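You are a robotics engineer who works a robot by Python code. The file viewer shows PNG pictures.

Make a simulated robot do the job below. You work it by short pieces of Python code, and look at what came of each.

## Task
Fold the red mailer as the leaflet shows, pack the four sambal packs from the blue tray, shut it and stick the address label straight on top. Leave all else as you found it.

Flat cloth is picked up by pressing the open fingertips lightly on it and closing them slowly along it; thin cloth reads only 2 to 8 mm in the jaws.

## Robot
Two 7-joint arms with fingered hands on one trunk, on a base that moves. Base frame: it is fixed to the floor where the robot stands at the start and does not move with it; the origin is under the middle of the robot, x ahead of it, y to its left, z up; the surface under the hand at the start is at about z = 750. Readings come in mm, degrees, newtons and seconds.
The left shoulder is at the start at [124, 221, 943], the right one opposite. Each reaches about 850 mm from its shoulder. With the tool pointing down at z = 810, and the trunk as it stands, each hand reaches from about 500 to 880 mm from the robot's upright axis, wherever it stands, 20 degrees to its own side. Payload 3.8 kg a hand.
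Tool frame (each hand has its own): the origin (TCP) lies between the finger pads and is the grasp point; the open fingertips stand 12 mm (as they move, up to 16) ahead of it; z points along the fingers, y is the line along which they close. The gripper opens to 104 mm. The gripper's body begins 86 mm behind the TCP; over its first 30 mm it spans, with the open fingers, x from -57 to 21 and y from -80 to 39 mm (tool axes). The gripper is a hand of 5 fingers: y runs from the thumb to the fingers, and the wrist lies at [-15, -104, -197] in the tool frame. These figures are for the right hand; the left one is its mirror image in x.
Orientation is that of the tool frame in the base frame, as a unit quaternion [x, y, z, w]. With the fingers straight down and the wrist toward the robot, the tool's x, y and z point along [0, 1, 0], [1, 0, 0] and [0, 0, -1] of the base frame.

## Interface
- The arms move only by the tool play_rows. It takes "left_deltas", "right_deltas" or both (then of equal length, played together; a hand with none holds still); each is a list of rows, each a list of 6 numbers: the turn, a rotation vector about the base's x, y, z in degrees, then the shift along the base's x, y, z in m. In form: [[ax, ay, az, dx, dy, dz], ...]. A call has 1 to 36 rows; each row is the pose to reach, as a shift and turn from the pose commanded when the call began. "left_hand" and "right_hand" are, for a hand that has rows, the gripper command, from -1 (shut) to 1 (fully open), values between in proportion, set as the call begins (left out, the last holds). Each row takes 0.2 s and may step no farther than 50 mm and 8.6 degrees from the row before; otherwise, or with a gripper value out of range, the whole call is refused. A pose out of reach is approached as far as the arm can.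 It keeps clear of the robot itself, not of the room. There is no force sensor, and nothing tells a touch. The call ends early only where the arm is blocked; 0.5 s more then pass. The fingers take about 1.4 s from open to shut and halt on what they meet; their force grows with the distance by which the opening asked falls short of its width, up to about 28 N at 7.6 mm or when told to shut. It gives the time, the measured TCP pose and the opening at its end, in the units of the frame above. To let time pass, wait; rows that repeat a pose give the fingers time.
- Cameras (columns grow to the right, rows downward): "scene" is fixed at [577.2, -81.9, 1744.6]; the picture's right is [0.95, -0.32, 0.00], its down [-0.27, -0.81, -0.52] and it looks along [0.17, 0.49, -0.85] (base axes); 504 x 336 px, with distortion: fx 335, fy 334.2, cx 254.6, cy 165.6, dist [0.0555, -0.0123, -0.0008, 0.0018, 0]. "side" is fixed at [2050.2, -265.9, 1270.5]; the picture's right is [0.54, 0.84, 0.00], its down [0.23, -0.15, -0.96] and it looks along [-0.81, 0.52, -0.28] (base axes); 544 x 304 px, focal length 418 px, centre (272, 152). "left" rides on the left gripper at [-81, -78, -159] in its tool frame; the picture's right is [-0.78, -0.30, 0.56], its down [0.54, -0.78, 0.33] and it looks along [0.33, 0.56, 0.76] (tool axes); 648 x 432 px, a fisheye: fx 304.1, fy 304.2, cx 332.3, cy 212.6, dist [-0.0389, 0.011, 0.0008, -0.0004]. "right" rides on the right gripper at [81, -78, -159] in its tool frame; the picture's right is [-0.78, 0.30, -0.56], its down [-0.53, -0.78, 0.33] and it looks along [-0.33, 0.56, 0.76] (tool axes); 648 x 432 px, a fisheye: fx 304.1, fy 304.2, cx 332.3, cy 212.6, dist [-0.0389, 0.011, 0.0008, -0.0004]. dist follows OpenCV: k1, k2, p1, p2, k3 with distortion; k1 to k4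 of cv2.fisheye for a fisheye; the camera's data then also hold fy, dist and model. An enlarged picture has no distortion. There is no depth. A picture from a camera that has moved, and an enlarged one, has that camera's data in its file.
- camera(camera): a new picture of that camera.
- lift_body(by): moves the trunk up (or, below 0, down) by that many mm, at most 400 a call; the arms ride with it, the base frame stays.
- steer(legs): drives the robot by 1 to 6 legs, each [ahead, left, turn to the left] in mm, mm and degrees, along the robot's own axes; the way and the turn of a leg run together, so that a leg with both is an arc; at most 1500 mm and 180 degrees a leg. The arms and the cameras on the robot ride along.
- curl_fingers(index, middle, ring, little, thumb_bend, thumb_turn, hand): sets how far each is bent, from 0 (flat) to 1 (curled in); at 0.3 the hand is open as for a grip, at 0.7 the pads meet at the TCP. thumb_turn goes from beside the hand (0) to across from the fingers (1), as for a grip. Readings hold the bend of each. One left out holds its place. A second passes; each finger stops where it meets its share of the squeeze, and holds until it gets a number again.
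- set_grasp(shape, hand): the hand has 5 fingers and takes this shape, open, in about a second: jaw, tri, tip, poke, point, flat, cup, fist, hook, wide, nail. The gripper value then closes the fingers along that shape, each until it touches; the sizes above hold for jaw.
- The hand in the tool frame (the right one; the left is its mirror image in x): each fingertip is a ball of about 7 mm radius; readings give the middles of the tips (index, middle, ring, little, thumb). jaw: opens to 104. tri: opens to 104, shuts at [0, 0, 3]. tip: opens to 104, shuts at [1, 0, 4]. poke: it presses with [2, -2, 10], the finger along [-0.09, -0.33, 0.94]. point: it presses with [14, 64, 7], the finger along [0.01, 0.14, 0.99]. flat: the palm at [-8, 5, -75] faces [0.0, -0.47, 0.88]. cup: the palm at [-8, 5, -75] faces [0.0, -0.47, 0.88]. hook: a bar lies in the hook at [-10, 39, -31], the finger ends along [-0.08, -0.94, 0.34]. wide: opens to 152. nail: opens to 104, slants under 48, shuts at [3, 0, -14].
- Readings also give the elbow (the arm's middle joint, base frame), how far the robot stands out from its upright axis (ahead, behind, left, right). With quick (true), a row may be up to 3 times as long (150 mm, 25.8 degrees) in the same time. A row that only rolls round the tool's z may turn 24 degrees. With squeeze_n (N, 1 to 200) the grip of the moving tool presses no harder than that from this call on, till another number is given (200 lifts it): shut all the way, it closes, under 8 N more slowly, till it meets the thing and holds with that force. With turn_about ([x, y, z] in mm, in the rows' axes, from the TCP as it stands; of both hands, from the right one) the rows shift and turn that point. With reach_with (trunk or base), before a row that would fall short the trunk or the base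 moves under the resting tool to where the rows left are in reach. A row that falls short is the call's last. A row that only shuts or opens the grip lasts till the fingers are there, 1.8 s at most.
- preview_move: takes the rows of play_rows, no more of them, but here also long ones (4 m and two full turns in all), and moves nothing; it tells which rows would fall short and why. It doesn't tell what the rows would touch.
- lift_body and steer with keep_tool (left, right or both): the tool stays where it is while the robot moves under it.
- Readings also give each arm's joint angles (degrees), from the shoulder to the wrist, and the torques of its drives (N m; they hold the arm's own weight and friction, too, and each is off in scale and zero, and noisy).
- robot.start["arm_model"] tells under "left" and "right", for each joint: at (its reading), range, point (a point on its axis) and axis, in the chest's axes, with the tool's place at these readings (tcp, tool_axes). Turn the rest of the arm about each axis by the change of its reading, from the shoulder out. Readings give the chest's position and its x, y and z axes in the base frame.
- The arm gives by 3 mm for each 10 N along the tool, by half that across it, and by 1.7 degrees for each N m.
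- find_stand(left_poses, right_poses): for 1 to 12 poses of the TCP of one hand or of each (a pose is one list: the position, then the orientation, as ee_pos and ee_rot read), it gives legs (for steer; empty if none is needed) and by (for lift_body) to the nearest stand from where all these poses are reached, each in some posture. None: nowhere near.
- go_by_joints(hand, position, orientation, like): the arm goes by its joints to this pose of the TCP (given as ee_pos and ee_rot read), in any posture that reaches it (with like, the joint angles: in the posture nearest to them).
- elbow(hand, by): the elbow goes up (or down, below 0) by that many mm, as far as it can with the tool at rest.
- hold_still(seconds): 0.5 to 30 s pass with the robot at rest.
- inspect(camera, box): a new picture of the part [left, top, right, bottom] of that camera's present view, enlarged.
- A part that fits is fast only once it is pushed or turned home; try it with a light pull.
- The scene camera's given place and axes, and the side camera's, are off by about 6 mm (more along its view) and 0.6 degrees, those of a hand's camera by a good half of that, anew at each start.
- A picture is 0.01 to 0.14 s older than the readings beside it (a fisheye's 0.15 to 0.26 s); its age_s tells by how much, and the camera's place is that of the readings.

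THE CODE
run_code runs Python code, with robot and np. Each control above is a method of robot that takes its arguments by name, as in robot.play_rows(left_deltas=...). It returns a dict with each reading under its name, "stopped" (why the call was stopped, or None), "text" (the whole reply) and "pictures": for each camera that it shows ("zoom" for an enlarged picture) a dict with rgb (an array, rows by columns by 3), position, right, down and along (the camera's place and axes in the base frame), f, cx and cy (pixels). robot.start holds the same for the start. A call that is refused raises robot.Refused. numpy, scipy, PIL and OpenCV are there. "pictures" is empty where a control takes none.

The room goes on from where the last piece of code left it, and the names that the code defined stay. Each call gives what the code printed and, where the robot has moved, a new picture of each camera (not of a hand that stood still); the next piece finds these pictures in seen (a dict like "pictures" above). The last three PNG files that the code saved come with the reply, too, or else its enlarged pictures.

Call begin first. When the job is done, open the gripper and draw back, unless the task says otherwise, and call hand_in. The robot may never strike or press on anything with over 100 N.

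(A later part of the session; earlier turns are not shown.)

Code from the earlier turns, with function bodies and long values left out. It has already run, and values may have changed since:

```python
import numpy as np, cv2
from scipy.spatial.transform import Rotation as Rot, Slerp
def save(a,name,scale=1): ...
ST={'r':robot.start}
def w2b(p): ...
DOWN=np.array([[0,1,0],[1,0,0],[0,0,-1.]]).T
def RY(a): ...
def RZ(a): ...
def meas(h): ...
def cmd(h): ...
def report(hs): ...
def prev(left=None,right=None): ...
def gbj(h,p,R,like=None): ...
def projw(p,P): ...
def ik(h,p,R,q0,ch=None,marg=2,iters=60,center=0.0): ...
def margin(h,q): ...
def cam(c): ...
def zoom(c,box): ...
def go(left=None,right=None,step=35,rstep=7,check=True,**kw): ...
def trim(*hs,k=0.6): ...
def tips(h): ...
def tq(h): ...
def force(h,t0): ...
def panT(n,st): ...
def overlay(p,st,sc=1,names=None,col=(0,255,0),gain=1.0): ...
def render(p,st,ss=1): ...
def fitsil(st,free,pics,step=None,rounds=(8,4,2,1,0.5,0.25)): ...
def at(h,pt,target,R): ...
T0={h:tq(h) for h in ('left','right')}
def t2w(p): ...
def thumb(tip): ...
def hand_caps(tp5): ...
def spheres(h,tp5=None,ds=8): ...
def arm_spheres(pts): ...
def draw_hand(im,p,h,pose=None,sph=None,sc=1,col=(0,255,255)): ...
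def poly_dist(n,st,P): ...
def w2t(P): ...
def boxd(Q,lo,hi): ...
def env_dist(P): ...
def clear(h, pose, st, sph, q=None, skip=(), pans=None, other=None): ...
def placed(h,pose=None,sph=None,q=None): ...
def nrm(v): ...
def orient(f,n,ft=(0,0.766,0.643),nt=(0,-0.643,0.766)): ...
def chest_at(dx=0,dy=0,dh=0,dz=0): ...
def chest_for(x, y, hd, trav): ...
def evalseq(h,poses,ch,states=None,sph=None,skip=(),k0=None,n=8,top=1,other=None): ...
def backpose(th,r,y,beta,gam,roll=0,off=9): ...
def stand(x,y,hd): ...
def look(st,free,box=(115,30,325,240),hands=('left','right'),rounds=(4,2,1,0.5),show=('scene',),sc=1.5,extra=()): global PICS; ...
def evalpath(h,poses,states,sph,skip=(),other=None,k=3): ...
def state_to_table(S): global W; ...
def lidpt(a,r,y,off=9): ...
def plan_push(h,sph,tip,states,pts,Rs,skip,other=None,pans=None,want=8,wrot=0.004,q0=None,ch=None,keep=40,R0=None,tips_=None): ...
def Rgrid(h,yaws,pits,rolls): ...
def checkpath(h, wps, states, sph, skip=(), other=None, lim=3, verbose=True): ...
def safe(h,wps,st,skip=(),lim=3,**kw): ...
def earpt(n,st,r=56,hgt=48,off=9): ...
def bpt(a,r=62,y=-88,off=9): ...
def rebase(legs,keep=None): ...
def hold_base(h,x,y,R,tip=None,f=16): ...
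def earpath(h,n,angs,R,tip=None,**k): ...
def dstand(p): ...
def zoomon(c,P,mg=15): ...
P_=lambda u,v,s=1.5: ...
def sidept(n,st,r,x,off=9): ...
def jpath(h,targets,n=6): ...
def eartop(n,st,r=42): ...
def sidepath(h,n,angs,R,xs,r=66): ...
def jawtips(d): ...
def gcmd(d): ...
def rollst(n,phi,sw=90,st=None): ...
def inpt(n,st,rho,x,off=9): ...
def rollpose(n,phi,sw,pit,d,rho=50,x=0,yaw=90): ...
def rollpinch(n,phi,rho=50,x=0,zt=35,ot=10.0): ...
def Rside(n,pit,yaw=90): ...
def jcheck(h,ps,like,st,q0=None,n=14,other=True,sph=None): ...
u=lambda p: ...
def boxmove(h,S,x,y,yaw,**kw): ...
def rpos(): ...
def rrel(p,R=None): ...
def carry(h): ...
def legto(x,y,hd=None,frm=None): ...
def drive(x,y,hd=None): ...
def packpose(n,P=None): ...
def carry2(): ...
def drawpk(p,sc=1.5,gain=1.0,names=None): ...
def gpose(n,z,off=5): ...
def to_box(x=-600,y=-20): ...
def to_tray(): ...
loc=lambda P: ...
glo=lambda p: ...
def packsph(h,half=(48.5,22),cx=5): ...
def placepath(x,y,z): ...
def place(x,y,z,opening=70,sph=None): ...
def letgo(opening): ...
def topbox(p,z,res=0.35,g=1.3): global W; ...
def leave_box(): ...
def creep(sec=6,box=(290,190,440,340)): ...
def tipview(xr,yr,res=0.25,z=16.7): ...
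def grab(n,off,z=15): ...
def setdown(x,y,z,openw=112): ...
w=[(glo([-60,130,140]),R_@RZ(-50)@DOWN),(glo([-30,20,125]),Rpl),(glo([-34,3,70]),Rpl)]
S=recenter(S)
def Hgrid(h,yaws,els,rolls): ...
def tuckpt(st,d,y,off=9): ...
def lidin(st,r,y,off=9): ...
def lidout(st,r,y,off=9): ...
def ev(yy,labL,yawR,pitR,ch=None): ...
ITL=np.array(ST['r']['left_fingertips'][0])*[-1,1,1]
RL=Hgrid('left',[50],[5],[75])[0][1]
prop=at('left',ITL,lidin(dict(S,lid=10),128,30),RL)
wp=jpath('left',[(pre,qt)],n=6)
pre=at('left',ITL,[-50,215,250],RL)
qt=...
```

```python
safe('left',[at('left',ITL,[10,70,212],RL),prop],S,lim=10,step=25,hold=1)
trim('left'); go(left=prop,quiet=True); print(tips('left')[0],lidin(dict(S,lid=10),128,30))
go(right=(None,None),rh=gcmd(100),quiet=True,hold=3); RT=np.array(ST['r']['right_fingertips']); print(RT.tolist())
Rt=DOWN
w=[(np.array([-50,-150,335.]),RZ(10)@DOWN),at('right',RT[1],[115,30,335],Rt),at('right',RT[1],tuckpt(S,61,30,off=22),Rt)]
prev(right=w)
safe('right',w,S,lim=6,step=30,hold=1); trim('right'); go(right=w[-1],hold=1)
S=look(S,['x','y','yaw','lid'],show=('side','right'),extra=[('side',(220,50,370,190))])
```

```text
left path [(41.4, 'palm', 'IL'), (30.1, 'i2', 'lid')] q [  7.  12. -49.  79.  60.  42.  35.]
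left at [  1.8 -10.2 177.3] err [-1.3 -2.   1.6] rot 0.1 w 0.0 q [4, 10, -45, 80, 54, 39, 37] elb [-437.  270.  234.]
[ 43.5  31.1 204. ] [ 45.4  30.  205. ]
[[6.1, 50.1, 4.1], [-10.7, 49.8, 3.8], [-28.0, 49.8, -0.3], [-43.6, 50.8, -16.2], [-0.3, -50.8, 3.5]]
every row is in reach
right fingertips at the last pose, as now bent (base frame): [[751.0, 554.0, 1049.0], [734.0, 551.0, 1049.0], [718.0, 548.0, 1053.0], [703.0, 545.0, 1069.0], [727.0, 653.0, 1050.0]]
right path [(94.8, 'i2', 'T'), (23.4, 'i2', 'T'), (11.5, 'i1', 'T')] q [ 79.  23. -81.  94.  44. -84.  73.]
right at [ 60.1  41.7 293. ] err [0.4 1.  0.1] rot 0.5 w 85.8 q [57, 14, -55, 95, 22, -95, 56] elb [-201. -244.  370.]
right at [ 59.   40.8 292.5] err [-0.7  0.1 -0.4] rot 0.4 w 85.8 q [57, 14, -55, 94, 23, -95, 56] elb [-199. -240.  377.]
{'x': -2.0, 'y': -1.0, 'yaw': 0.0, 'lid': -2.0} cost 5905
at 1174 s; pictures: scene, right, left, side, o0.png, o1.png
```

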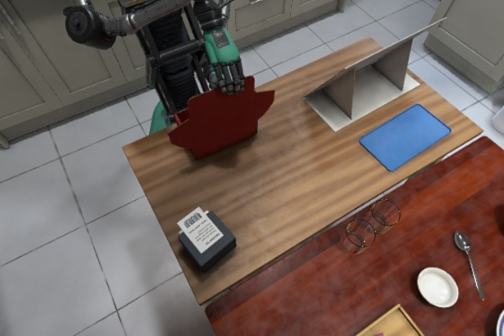

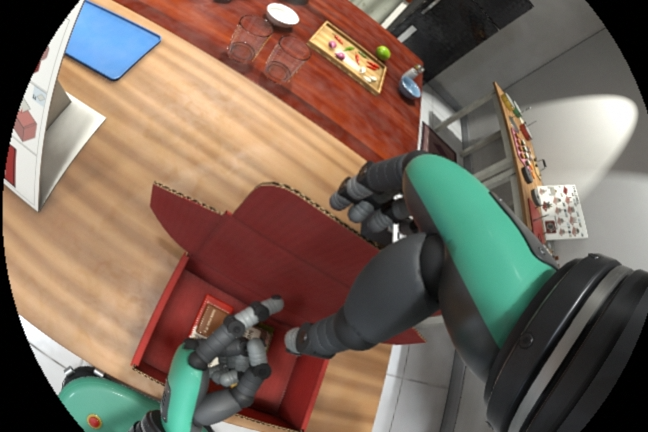

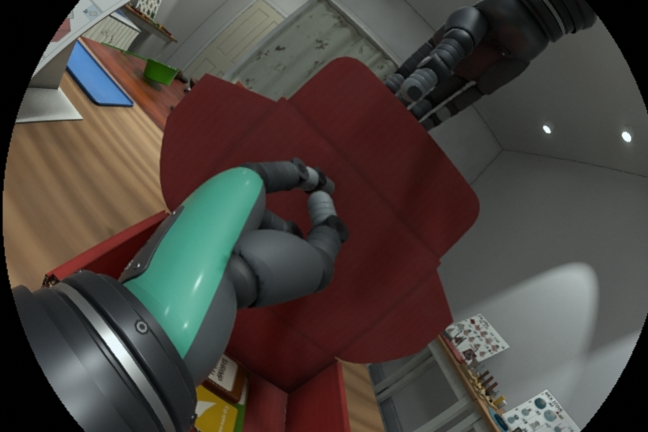

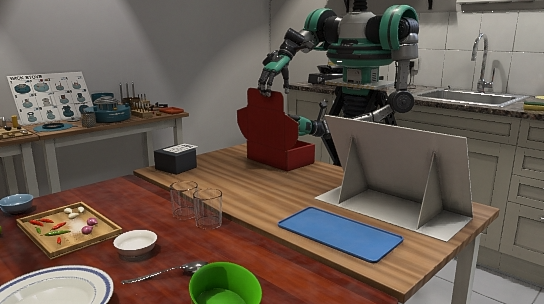

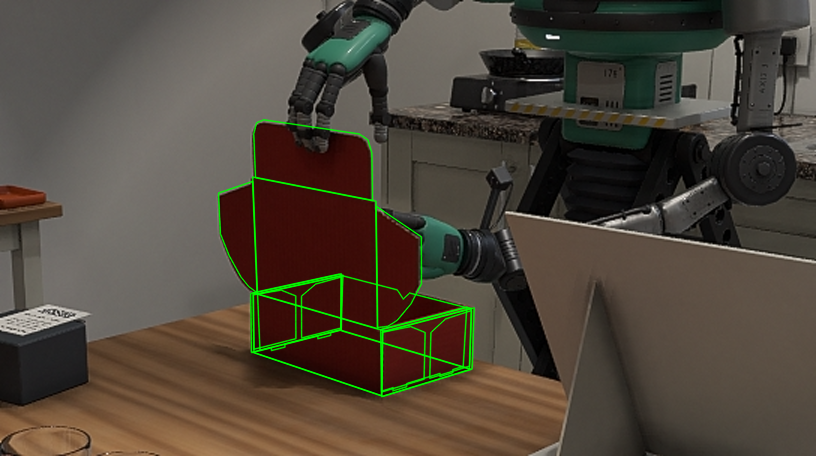

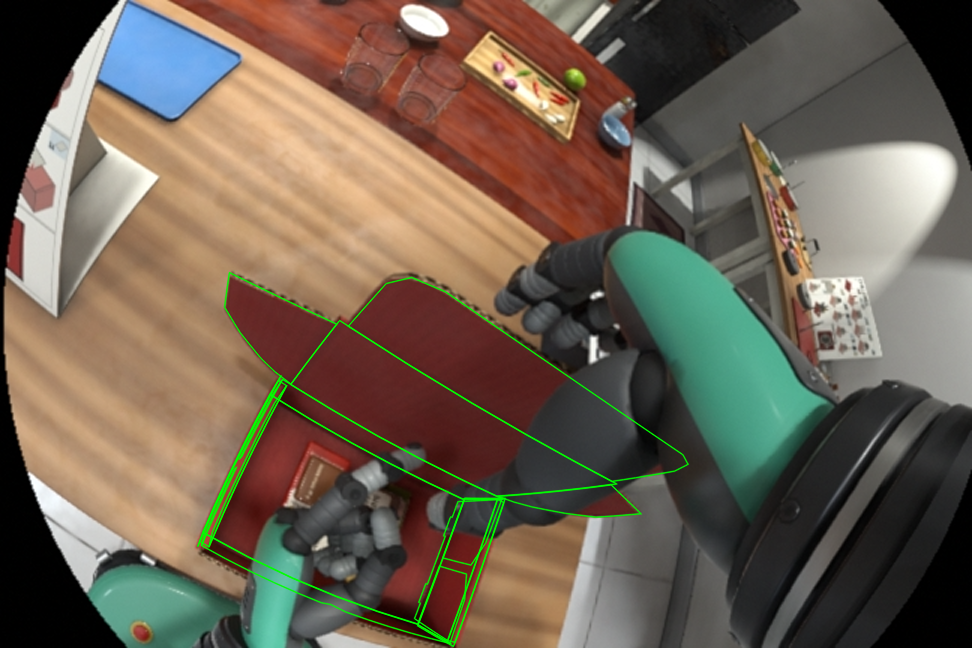

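```python
S.update(x=-1,y=-0.5)
T0['right']=tq('right'); T0['left']=tq('left')
seq=[(-2,0),(4,2),(10,5),(11,20),(11,35)]
go(right=[at('right',RT[1],tuckpt(dict(S,lid=l,T=t),60,30),Rt) for l,t in seq],step=10,hold=1)
print(force('right',T0['right']),force('left',T0['left']),ST['r']['left_fingertips'][0],ST['r']['right_fingertips'][:3])
S=look(dict(S,lid=11,T=35),['x','y','yaw','lid','T'],show=('side','right'),extra=[('side',(220,50,370,190))])
```

```text
right at [-40.8  39.7 279.4] err [-1.2 -0.5  0.7] rot 0.3 w 86.6 q [49, 19, -58, 116, 19, -105, 65] elb [-227. -263.  343.]
[8.9 2.4 4. ] [-6.9  1.3 -0.6] [-13.9, 61.2, -0.5] [[5.9, 50.8, 3.7], [-10.7, 51.6, 4.3], [-28.0, 49.8, -0.3]]
{'x': 13.5, 'y': -2.0, 'yaw': -1.3, 'lid': 20, 'T': 17} cost 4797
at 1177 s; pictures: scene, right, left, side, o0.png, o1.png
```

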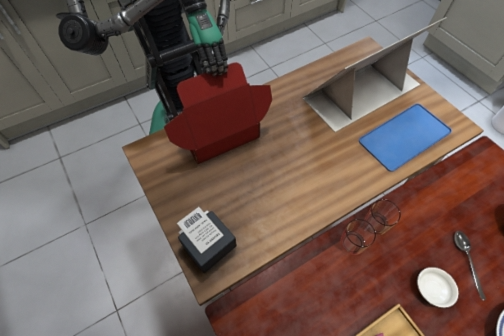

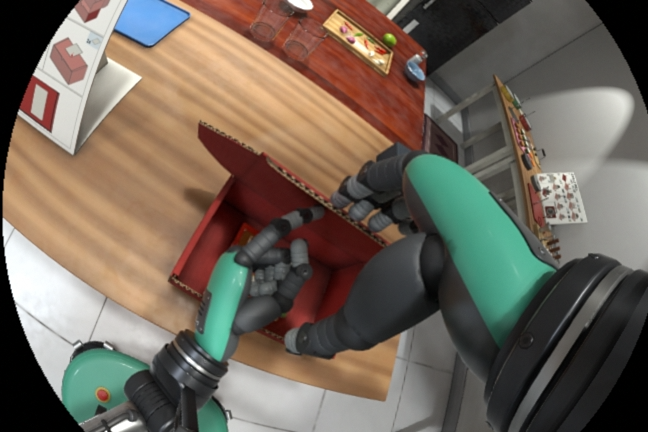

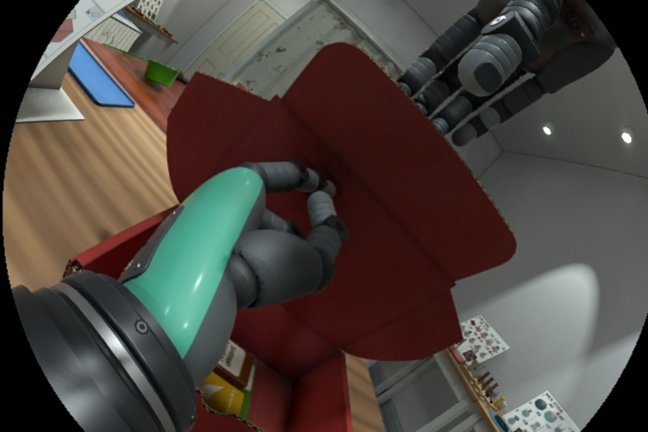

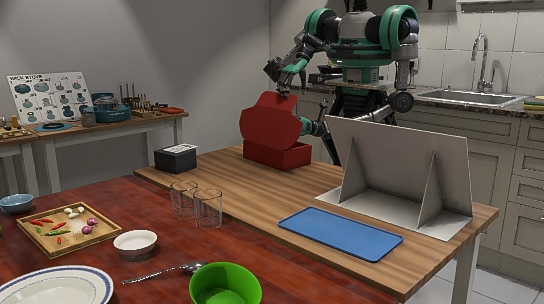

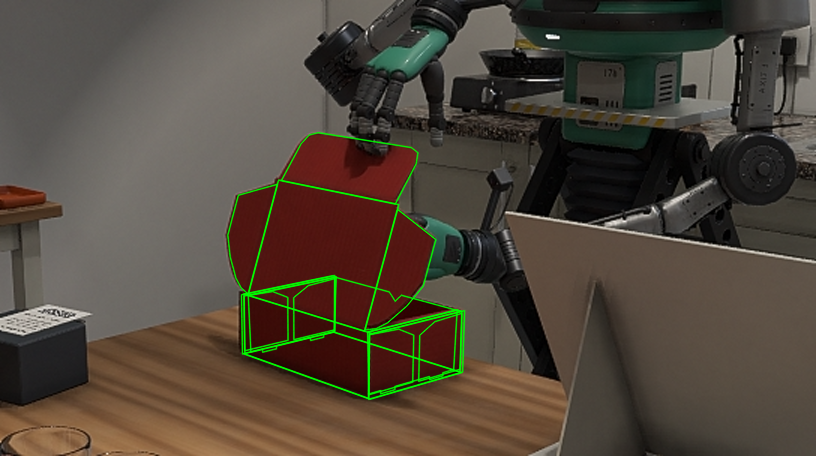

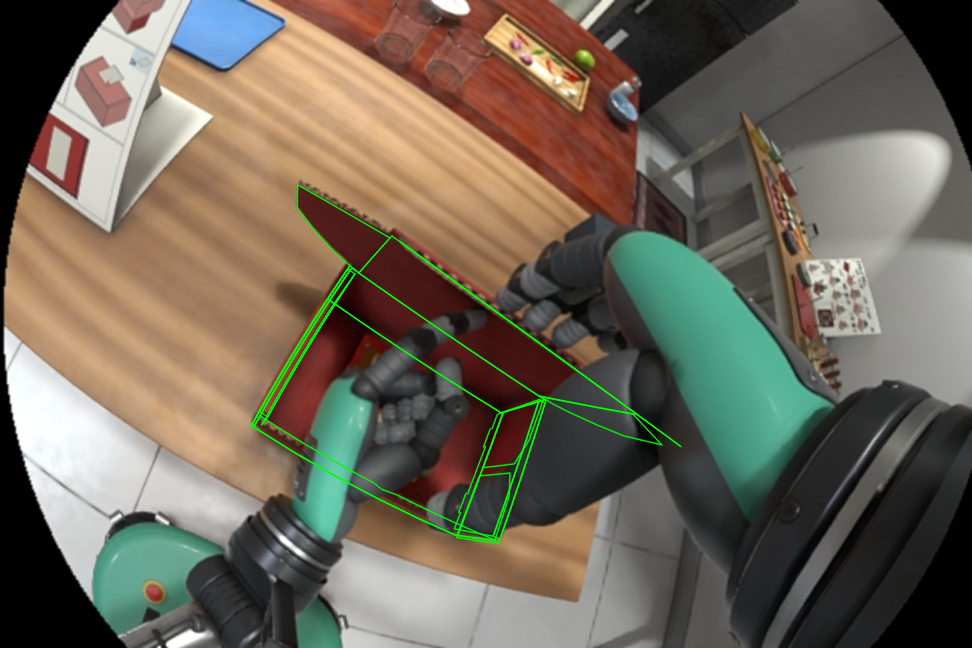

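```python
S2=fitsil(S,['x','y','yaw','lid','T','pitch','z','B'],list(PICS.values()),rounds=(2,1,0.5))
print(tips('left')[0],lidin(S,128,30),tips('right')[1],tuckpt(S,60,30))
def lidco(n,st,P):
    R,t=panT(n,st); return (np.array(P)-t)@R
print(lidco('lid',S,tips('left')[0])-[155.5,0,1.5],lidco('T',S,tips('right')[:3])-[304.5,0,1.5])
```

```text
{'x': 20.5, 'y': -2.0, 'yaw': -1.0, 'lid': 20, 'T': 20, 'pitch': -2.7, 'z': 2, 'B': 90} cost 3482
[ 42.3  30.7 203.2] [ 38.5  27.4 197.7] [ 10.8  28.9 275.1] [ 10.8  28.1 273.8]
[131.9  33.4   3.6] [[ 62.2  47.4  -9.1]
 [ 61.1  30.8  -9.7]
 [ 65.7  13.5 -11.4]]
at 1177 s; pictures: none, as the robot has not moved
```

```python
S=dict(S2)
go(right=[at('right',RT[1],tuckpt(dict(S,T=t),d,31),Rt) for t,d in ((30,59.5),(40,58.5),(50,58))],step=8,hold=1)
print(force('right',T0['right']),force('left',T0['left']),ST['r']['left_fingertips'][0],ST['r']['right_fingertips'][:3])
S=look(dict(S,T=48),['x','y','yaw','lid','T','pitch','z'],show=('side','left'),extra=[('side',(220,50,370,190))])
print(lidco('lid',S,tips('left')[0])-[155.5,0,1.5],lidco('T',S,tips('right')[:3])-[304.5,0,1.5])
```

```text
right at [-67.9  40.4 255.5] err [-1.6  0.   2.4] rot 0.4 w 85.7 q [46, 21, -61, 120, 15, -105, 68] elb [-241. -270.  330.]
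[ 6.5 -0.1  8.3] [-3.8  0.6 -3.3] [-13.0, 63.2, -1.0] [[6.9, 47.6, 4.7], [-11.6, 49.7, 4.0], [-28.0, 49.8, -0.3]]
{'x': 47.0, 'y': 1.0, 'yaw': 2.7, 'lid': 21, 'T': 49, 'pitch': -7.5, 'z': 6} cost 4962
[124.6  31.2  10.3] [[ 63.2  49.5 -10.9]
 [ 62.1  30.9 -11.9]
 [ 63.7  14.5 -16. ]]
at 1179 s; pictures: scene, right, side, o0.png, o1.png
```

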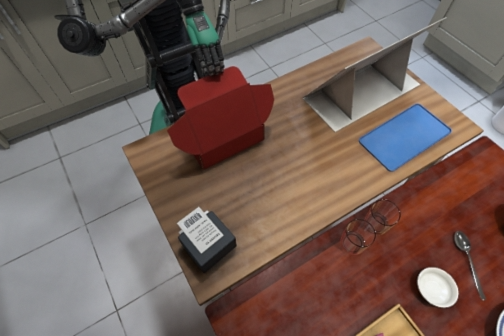

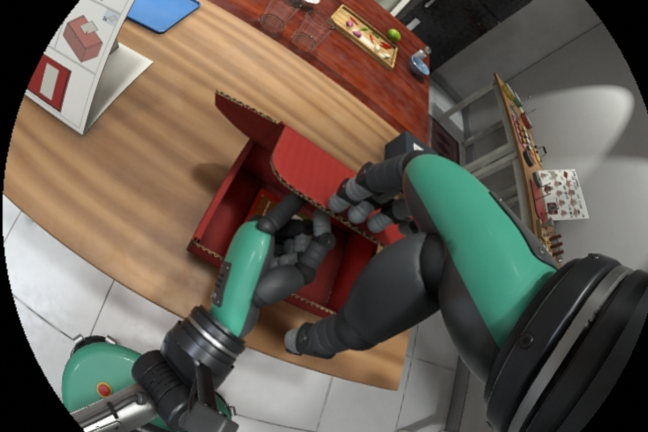

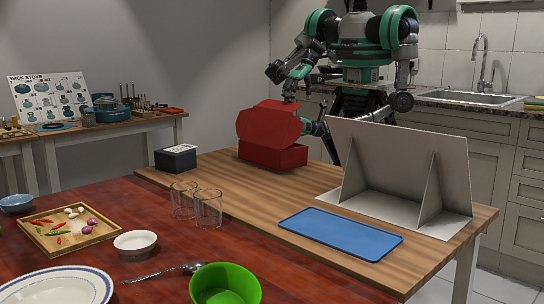

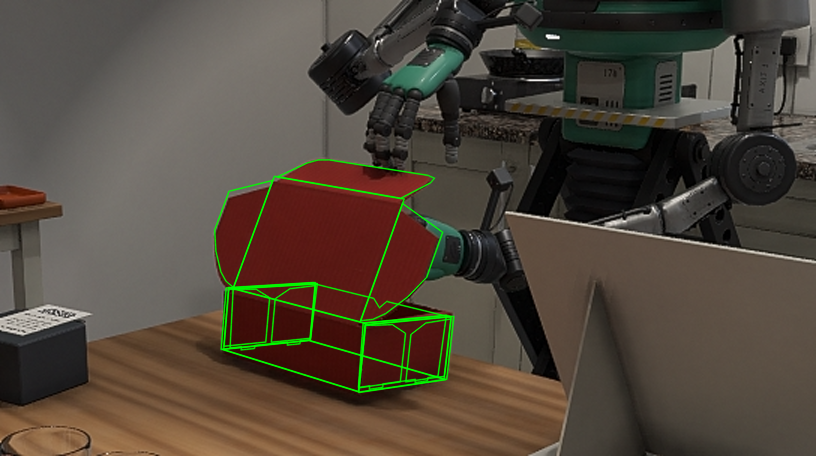

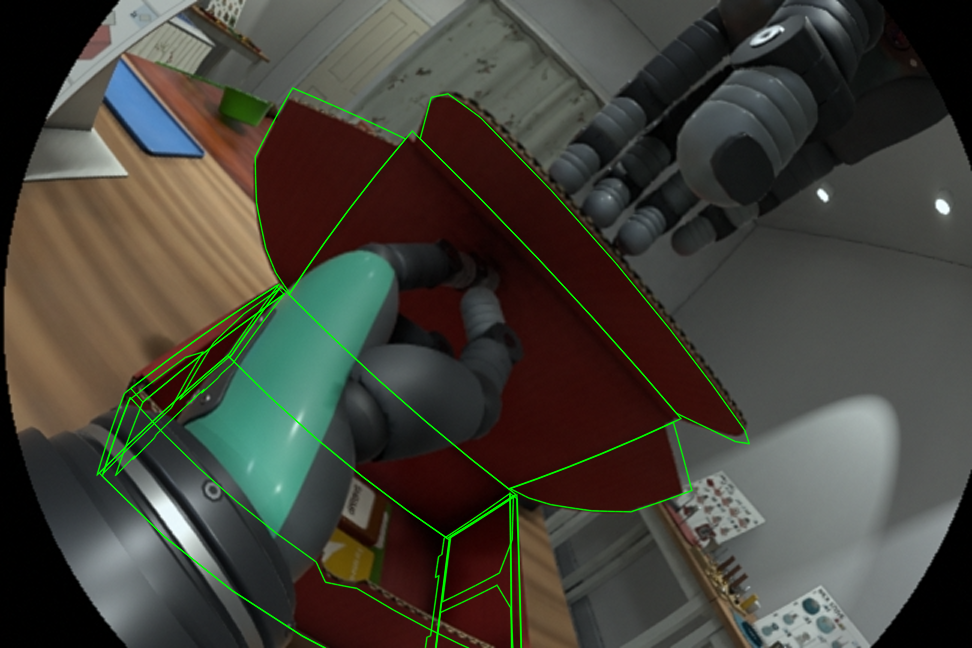

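```python
S=fitsil(S,['x','y','yaw','lid','T','pitch','z'],list(PICS.values()),rounds=(2,1,0.5))
Rb,tb=panT('base',S); edge=tb+Rb@[-78,0,0]; print('edge',edge)
Rr=RZ(S['yaw'])@RY(-S['pitch'])@RZ(-S['yaw'])
e0=np.array([edge[0],edge[1],0.])
def mv(h,pt,f,dz=0):
    Rf=Rot.from_rotvec(Rot.from_matrix(Rr).as_rotvec()*f).as_matrix(); d=Rf@(pt-e0)+e0-pt; p,R=cmd(h); return (p+d+[0,0,dz*f],R)
pl,pr=tips('left')[0],tips('right')[1]
wl=[mv('left',pl,f,-3) for f in (0.33,0.66,1)]; wr=[mv('right',pr,f,-1) for f in (0.33,0.66,1)]
print(wl[-1][0]-cmd('left')[0],wr[-1][0]-cmd('right')[0])
go(left=wl,right=wr,step=6,hold=1)
print(force('right',T0['right']),force('left',T0['left']))
S=look(dict(S,pitch=-1,z=1),['x','y','yaw','lid','T','pitch','z'],show=('side','left'),extra=[('side',(220,50,370,190))])
print(lidco('lid',S,tips('left')[0])-[155.5,0,1.5],lidco('T',S,tips('right')[:3])-[304.5,0,1.5])
```

```text
{'x': 47.0, 'y': 1.0, 'yaw': 2.7, 'lid': 21, 'T': 49, 'pitch': -7.5, 'z': 6} cost 4962
edge [-30.2  -2.6  -4.2]
[ 25.5   1.2 -14.4] [32.7  1.5 -4.9]
left at [ 28.   -6.2 160.2] err [-0.6  0.8 -1.1] rot 0.2 w 0.0 q [10, 8, -46, 71, 53, 41, 42] elb [-409.  262.  236.]
right at [-36.8  42.5 251.9] err [-3.2  0.6  3.7] rot 0.3 w 84.2 q [48, 20, -61, 114, 17, -101, 66] elb [-233. -271.  340.]
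[3.7 1.9 6.9] [-3.3 -0.3  0. ]
{'x': 50.0, 'y': 1.0, 'yaw': 2.9, 'lid': 21, 'T': 53, 'pitch': -1.8, 'z': 1} cost 4405
[117.3  31.4   6.6] [[ 56.4  49.7 -13.3]
 [ 57.5  32.7 -12.5]
 [ 58.6  15.5 -17.3]]
at 1181 s; pictures: scene, right, left, side, o0.png, o1.png
```

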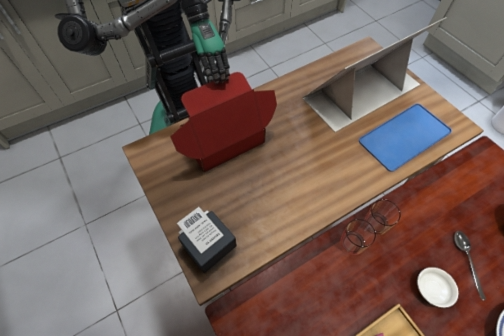

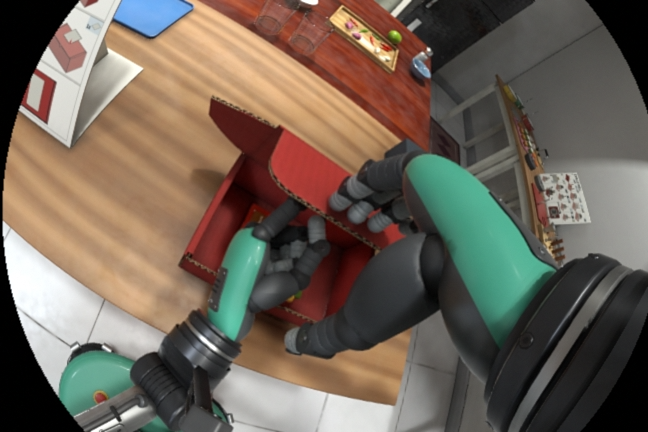

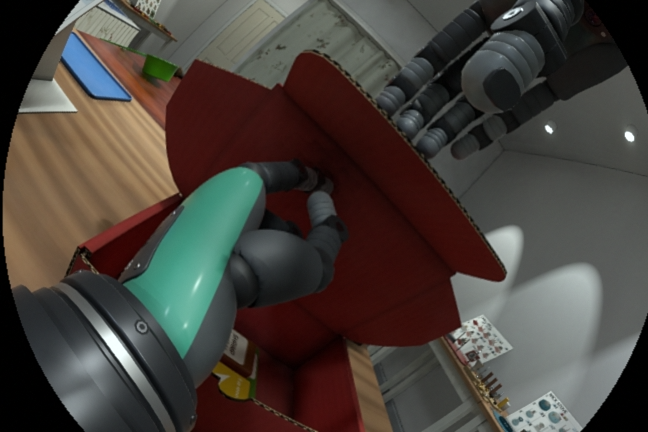

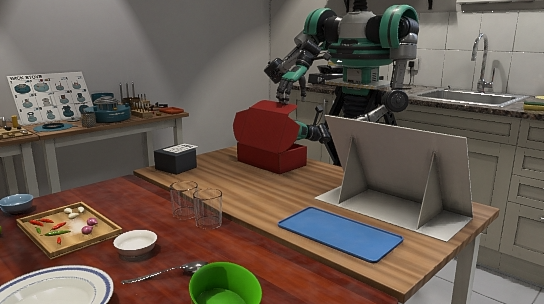

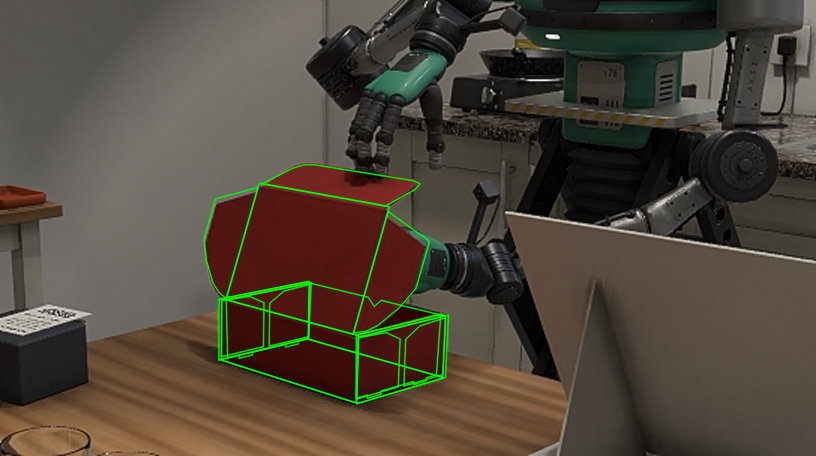

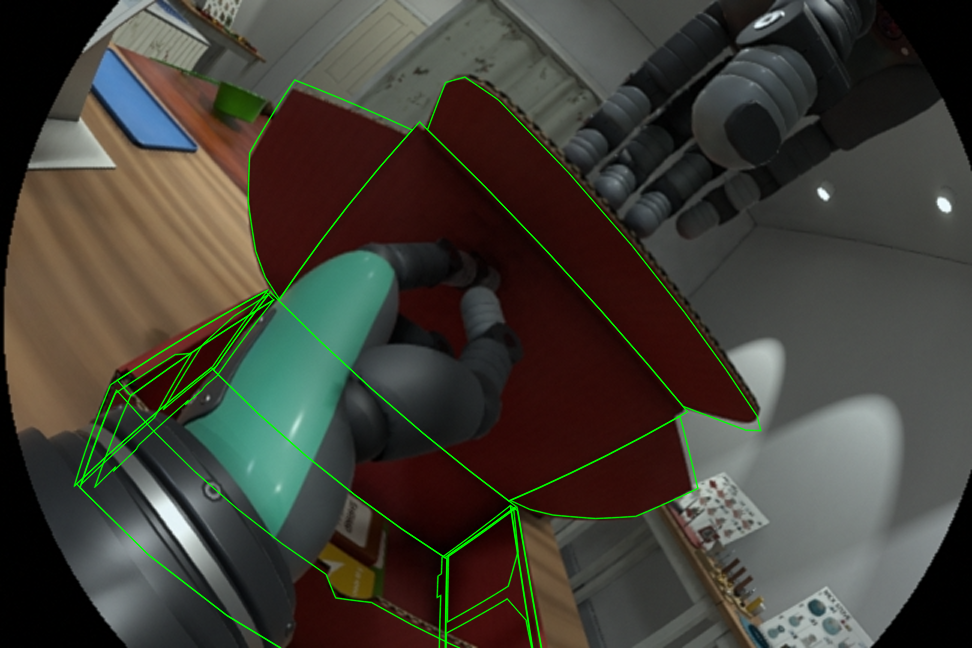

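```python
S.update(pitch=0,z=0,x=48.5)
Rt2=RZ(2)@DOWN
def tk(l,t,d=57.5): return at('right',RT[1],tuckpt(dict(S,lid=l,T=t),d,32,off=9),Rt2)
print(cmd('right')[0],tk(22.5,53)[0],tk(19,66)[0],tk(16,76)[0])
go(right=[tk(20.5,60),tk(18,68),tk(16,76)],step=6,hold=1)
print(force('right',T0['right']),force('left',T0['left']))
S=look(dict(S,lid=16,T=76),['x','y','yaw','lid','T','pitch'],show=('side','left'),extra=[('side',(220,50,370,190))])
print(lidco('lid',S,tips('left')[0])-[155.5,0,1.5],lidco('T',S,tips('right')[:3])-[304.5,0,1.5])
```

```text
[-33.6  41.9 248.2] [-37.1  40.2 245.1] [-31.7  40.5 239.2] [-25.6  40.8 234.5]
right at [-28.3  41.2 240.2] err [-2.7  0.3  5.7] rot 0.0 w 83.5 q [47, 21, -61, 112, 17, -97, 64] elb [-236. -271.  336.]
[ 1.9 -0.1  8.5] [-5.5  2.  -0.4]
{'x': 51.5, 'y': 1.0, 'yaw': 3.0, 'lid': 16.5, 'T': 67.5, 'pitch': -6.6} cost 5278
[111.4  30.1   4.5] [[ 36.3  49.7 -10.8]
 [ 37.9  33.  -11. ]
 [ 36.4  15.4 -15.1]]
at 1183 s; pictures: scene, right, side, o0.png, o1.png
```

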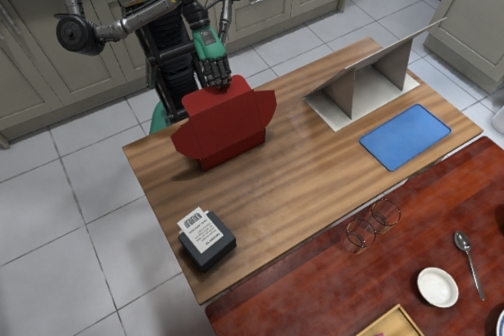

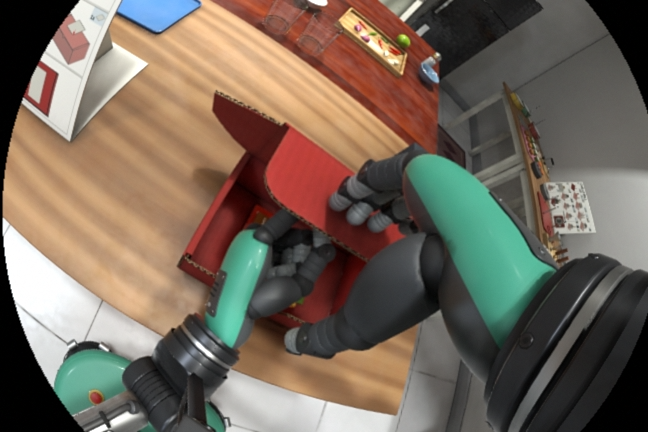

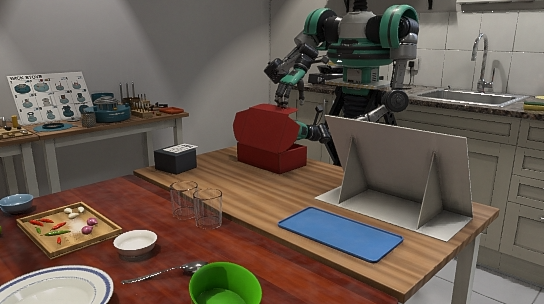

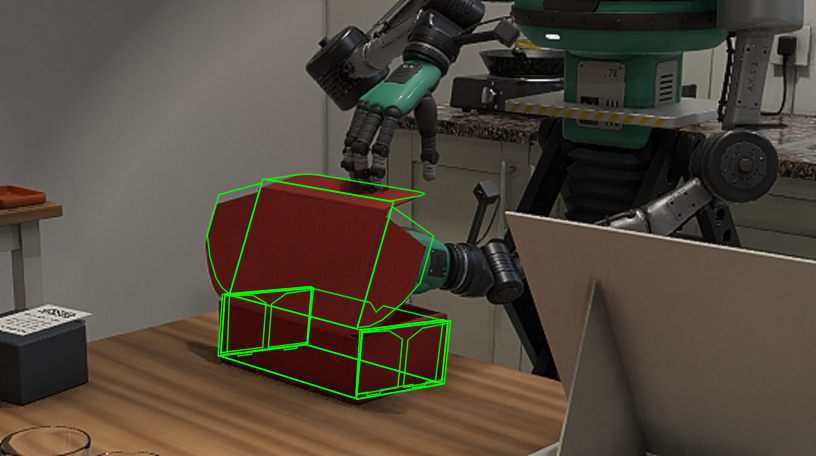

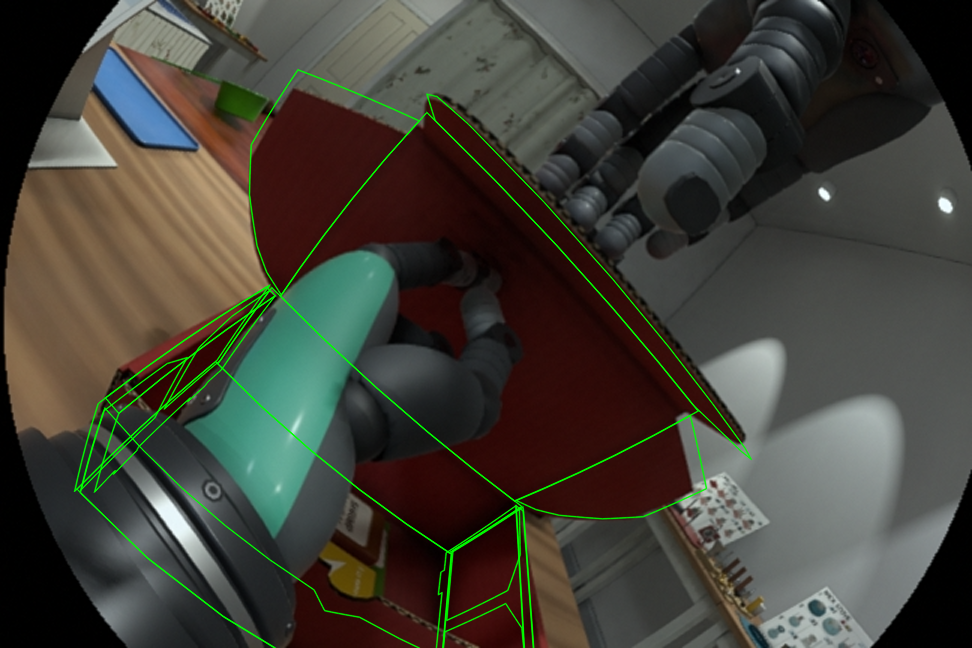

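```python
def robotmask(p,grow=6):
    m=np.zeros(p['rgb'].shape[:2],np.uint8)
    for h in ('left','right'):
        Pw,Rr=placed(h); c=(w2b(Pw)-p['position']); d=np.linalg.norm(c,axis=1); al=c@np.array(p['along']); q=projw(p,Pw)
        for (u,v),r,dd,a in zip(q,Rr,d,al):
            if dd>r+12 and a>-0.1*dd and abs(u)<4000 and abs(v)<4000 and (p.get('model')=='fisheye' or a>20):
                cv2.circle(m,(int(u),int(v)),int(np.arcsin(min(1,(r+grow)/dd))*p['f']*1.1),255,-1)
    return m>0
def masks2(p):
    f=cv2.GaussianBlur(p['rgb'].astype(np.float32),(0,0),0.7)+1; s=(f[...,0]-f[...,1])/(f[...,0]+f[...,1]); b=(f[...,2]-f[...,1])/(f[...,0])
    red=(s>0.3)&(b>-0.07); bg=(s<0.22)&(f.sum(2)>45); rm=robotmask(p)
    if p.get('model')=='fisheye':
        yy,xx=np.mgrid[:f.shape[0],:f.shape[1]]; rm|=np.hypot(xx-p['cx'],yy-p['cy'])>300
    return red,bg&~rm
def fit2(st,free,pics,rounds=(4,2,1,0.5),lam=1.0):
    ms=[masks2(p) for p in pics]
    def cost(s):
        c=0
        for p,(red,bg) in zip(pics,ms):
            r=render(p,s); c+=(1-r)[red].sum()+lam*r[bg].sum()
        return c
    s=dict(st); best=cost(s); sc_={k:(0.3 if k in('yaw','pitch','roll') else 0.5 if k=='lid' else 1) for k in free}
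    moves=[{k:1} for k in free]+[m for m in ({'x':1,'lid':0.8},{'lid':1,'T':-1.5}) if all(k in free for k in m)]
    for d in rounds:
        for it in range(8):
            imp=False
            for m in moves:
                for sg in (1,-1):
                    t=dict(s)
                    for k,v in m.items(): t[k]=s.get(k,0)+sg*d*v*sc_[k]
                    c=cost(t)
                    if c<best: best,s,imp=c,t,True; break
            if not imp: break
    print({k:round(s.get(k,0),1) for k in free},'cost',round(float(best))); return s
def look2(st,free,show=('side',),sbox=(205,50,365,190),scbox=(115,30,325,240),hands=('left','right'),gain=1.3):
    global PICS
    PICS={'scene':zoom('scene',scbox),'side':zoom('side',sbox)}
    for h in hands: PICS[h]=cam(h)
    s=fit2(st,free,list(PICS.values())) if free else st
    for i,k in enumerate(show): save(overlay(PICS[k],s,1.5,gain=gain),f'o{i}.png')
    return s
S=look2(dict(S,pitch=0,z=0,x=50,lid=23,T=65),['x','y','yaw','lid','T'],show=('side','left','scene'))
print(lidco('lid',S,tips('left')[0])-[155.5,0,1.5],lidco('T',S,tips('right')[:3])-[304.5,0,1.5])
```

```text
{'x': 50.5, 'y': 1.0, 'yaw': 2.7, 'lid': 23.7, 'T': 59.0} cost 4802
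[122.5  30.1   8.2] [[ 46.1  49.5 -13.5]
 [ 47.6  32.8 -13.5]
 [ 46.6  15.2 -17.8]]
at 1183 s; pictures: o0.png, o1.png, o2.png
```

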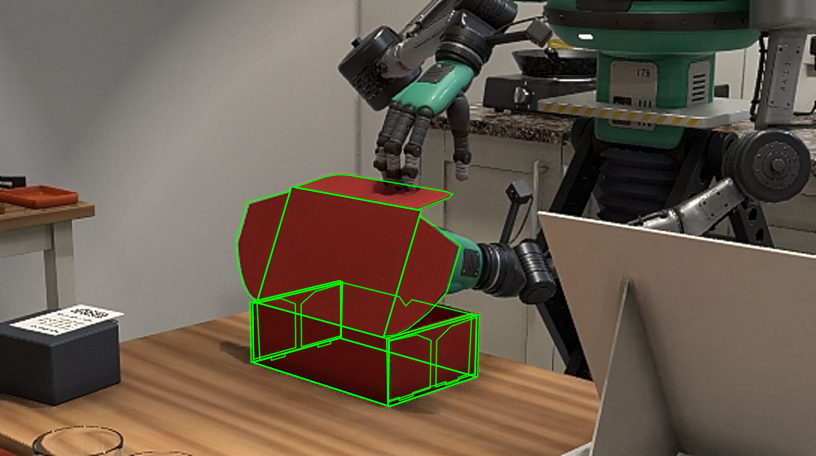

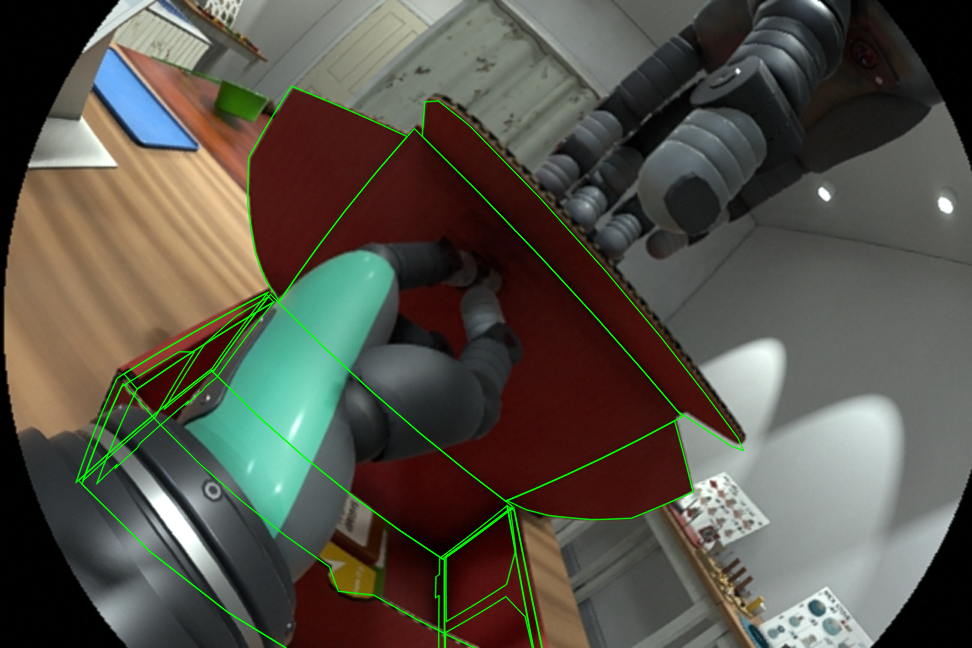

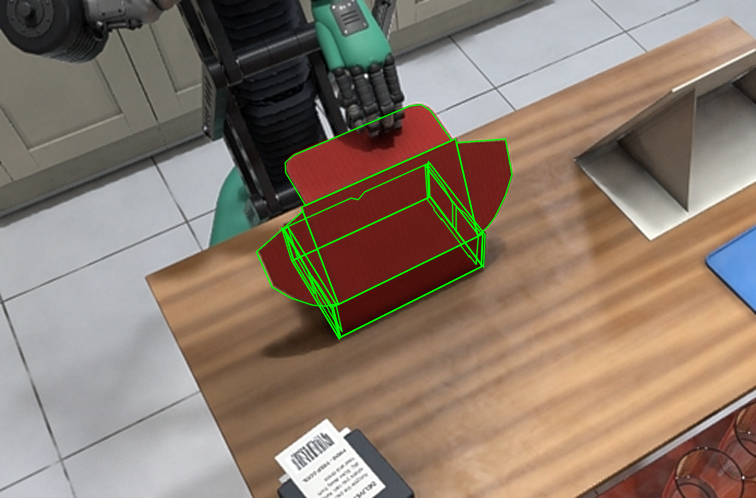

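```python
sphPL=spheres('left'); ITL=np.array(ST['r']['left_fingertips'][0])*[-1,1,1]
for lab in ((50,5,75),(50,12,75),(55,16,75),(55,12,60),(60,16,60)):
    R=Hgrid('left',[lab[0]],[lab[1]],[lab[2]])[0][1]; out=[]
    for r_ in (120,110):
        s=dict(S,lid=8,T=104); ps=at('left',ITL,lidin(s,r_,30,off=8),R); q,ep,er,P=ik('left',*ps,ST['r']['left_joint angles'],center=0.1)
        out.append((r_,clear('left',ps,s,sphPL,q=(P,),skip=[(('i2','i1'),('lid',))])[:2],round(margin('left',q)),round(ep)))
    print(lab,out)
```

```text
(50, 5, 75) [(120, [(2.5, 't1', 'T'), (24.9, 'palm', 'F')], 31, 0), (110, [(12.2, 't1', 'T'), (15.1, 'palm', 'F')], 30, 0)]
(50, 12, 75) [(120, [(4.9, 't1', 'T'), (10.2, 'palm', 'F')], 27, 0), (110, [(0.2, 'palm', 'F'), (14.6, 't1', 'T')], 26, 0)]
(55, 16, 75) [(120, [(0.5, 'wrist', 'F'), (5.8, 't1', 'T')], 28, 0), (110, [(-6.9, 'palm', 'F'), (13.9, 'wrist', 'IL')], 26, 0)]
(55, 12, 60) [(120, [(-22.5, 'wrist', 'F'), (-4.7, 'wrist', 'IL')], 21, 0), (110, [(-25.1, 'wrist', 'F'), (-5.5, 'wrist', 'IL')], 16, 0)]
(60, 16, 60) [(120, [(-32.5, 'wrist', 'F'), (-13.0, 'wrist', 'IL')], 4, 5), (110, [(-33.9, 'wrist', 'F'), (-13.3, 'wrist', 'IL')], 20, 17)]
at 1183 s; pictures: none, as the robot has not moved
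```

```python
def tk(l,t,d,off=9): return at('right',RT[1],tuckpt(dict(S,lid=l,T=t),d,32,off=off),Rt2)
def pr(l,r): return at('left',ITL,lidin(dict(S,lid=l),r,30,off=8),RL)
print(cmd('left')[0],pr(23.7,122)[0],cmd('right')[0],tk(23.7,59,47)[0])
go(left=[pr(18,118),pr(13,115),pr(8,112)],right=[tk(18,59,50),tk(13,60,54),tk(8,62,57)],step=7,quiet=True)
go(right=[tk(8,74,58),tk(8,86,58)],step=7,hold=1)
print(force('right',T0['right']),force('left',T0['left']))
S=look2(dict(S,lid=8,T=83),['x','y','yaw','lid','T'],show=('side','left'))
print(lidco('lid',S,tips('left')[0])-[155.5,0,1.5],lidco('T',S,tips('right')[:3])-[304.5,0,1.5])
```

```text
[ 28.6  -7.  161.3] [ 28.1  -6.  159.5] [-25.6  40.8 234.5] [-30.   40.6 235.6]
right at [ -4.7  40.4 237.9] err [-0.9 -1.4  1.1] rot 0.4 w 85.9 q [48, 20, -60, 108, 18, -95, 62] elb [-233. -269.  338.]
[3.9 1.3 5.5] [-10.1   3.3  -1. ]
{'x': 77.0, 'y': 2.5, 'yaw': 2.1, 'lid': 21.7, 'T': 63.5} cost 4498
[118.2  32.1   6.7] [[ 52.8  47.3 -10.9]
 [ 53.8  30.  -10.2]
 [ 53.4  12.7 -15.2]]
at 1186 s; pictures: scene, right, left, side, o0.png, o1.png
```

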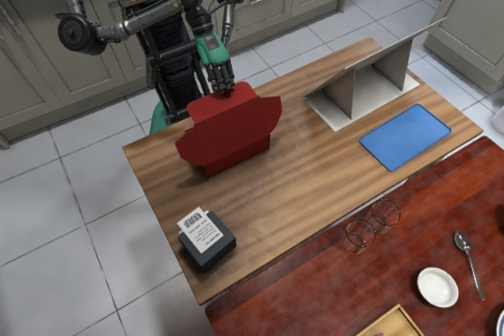

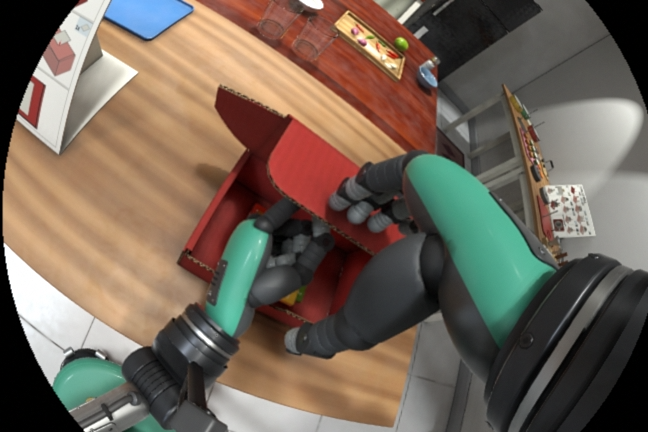

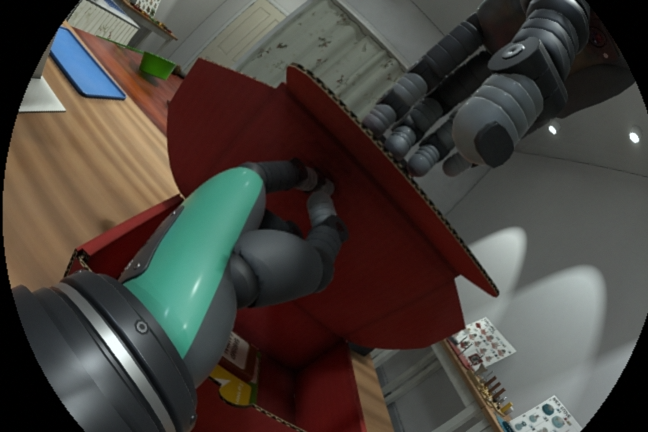

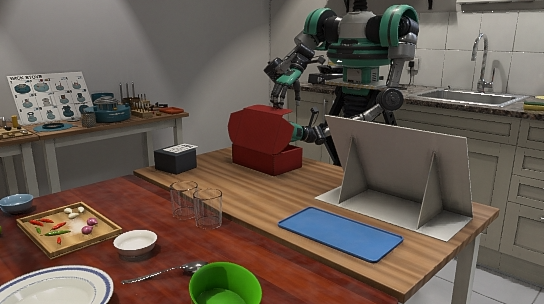

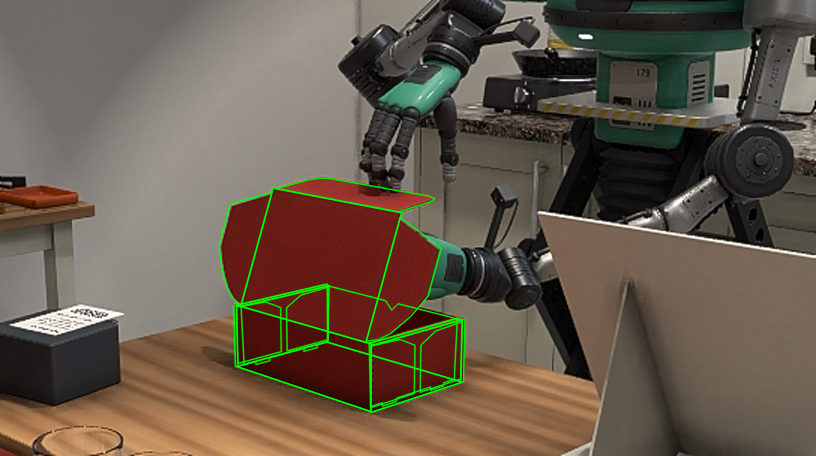

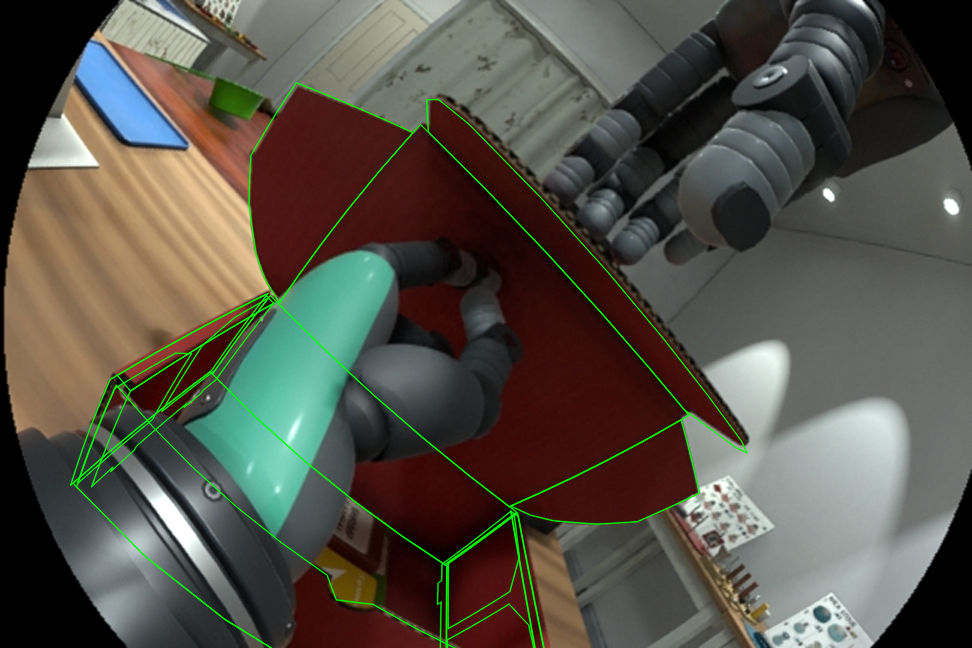

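```python
for T_ in (75,80,85,90): print(T_,clear('left',meas('left'),dict(S,T=T_),spheres('left'),pans=('T',))[:1])
go(right=[tk(22,70,55,10),tk(22,77,56,9.5),tk(22,84,57,9)],step=6,hold=1)
print(force('right',T0['right']),force('left',T0['left']))
S=look2(dict(S,T=82),['x','y','yaw','lid','T'],show=('side','left'))
print(lidco('lid',S,tips('left')[0])-[155.5,0,1.5],lidco('T',S,tips('right')[:3])-[304.5,0,1.5])
```

```text
75 [(20.9, 't1', 'T')]
80 [(16.1, 't1', 'T')]
85 [(11.1, 't1', 'T')]
90 [(6.0, 't1', 'T')]
right at [-11.8  41.7 218.3] err [-0.9 -0.4  2.9] rot 0.4 w 84.9 q [46, 21, -62, 108, 16, -93, 64] elb [-235. -273.  332.]
[ 2.9 -0.   5.7] [-9.9  1.8 -0.8]
{'x': 78.0, 'y': 2.5, 'yaw': 1.5, 'lid': 21.3, 'T': 83} cost 5113
[120.4  30.4   7.8] [[ 61.3  47.9 -11.1]
 [ 61.9  31.3 -10.8]
 [ 59.3  13.9 -14.7]]
at 1188 s; pictures: scene, right, side, o0.png, o1.png
```

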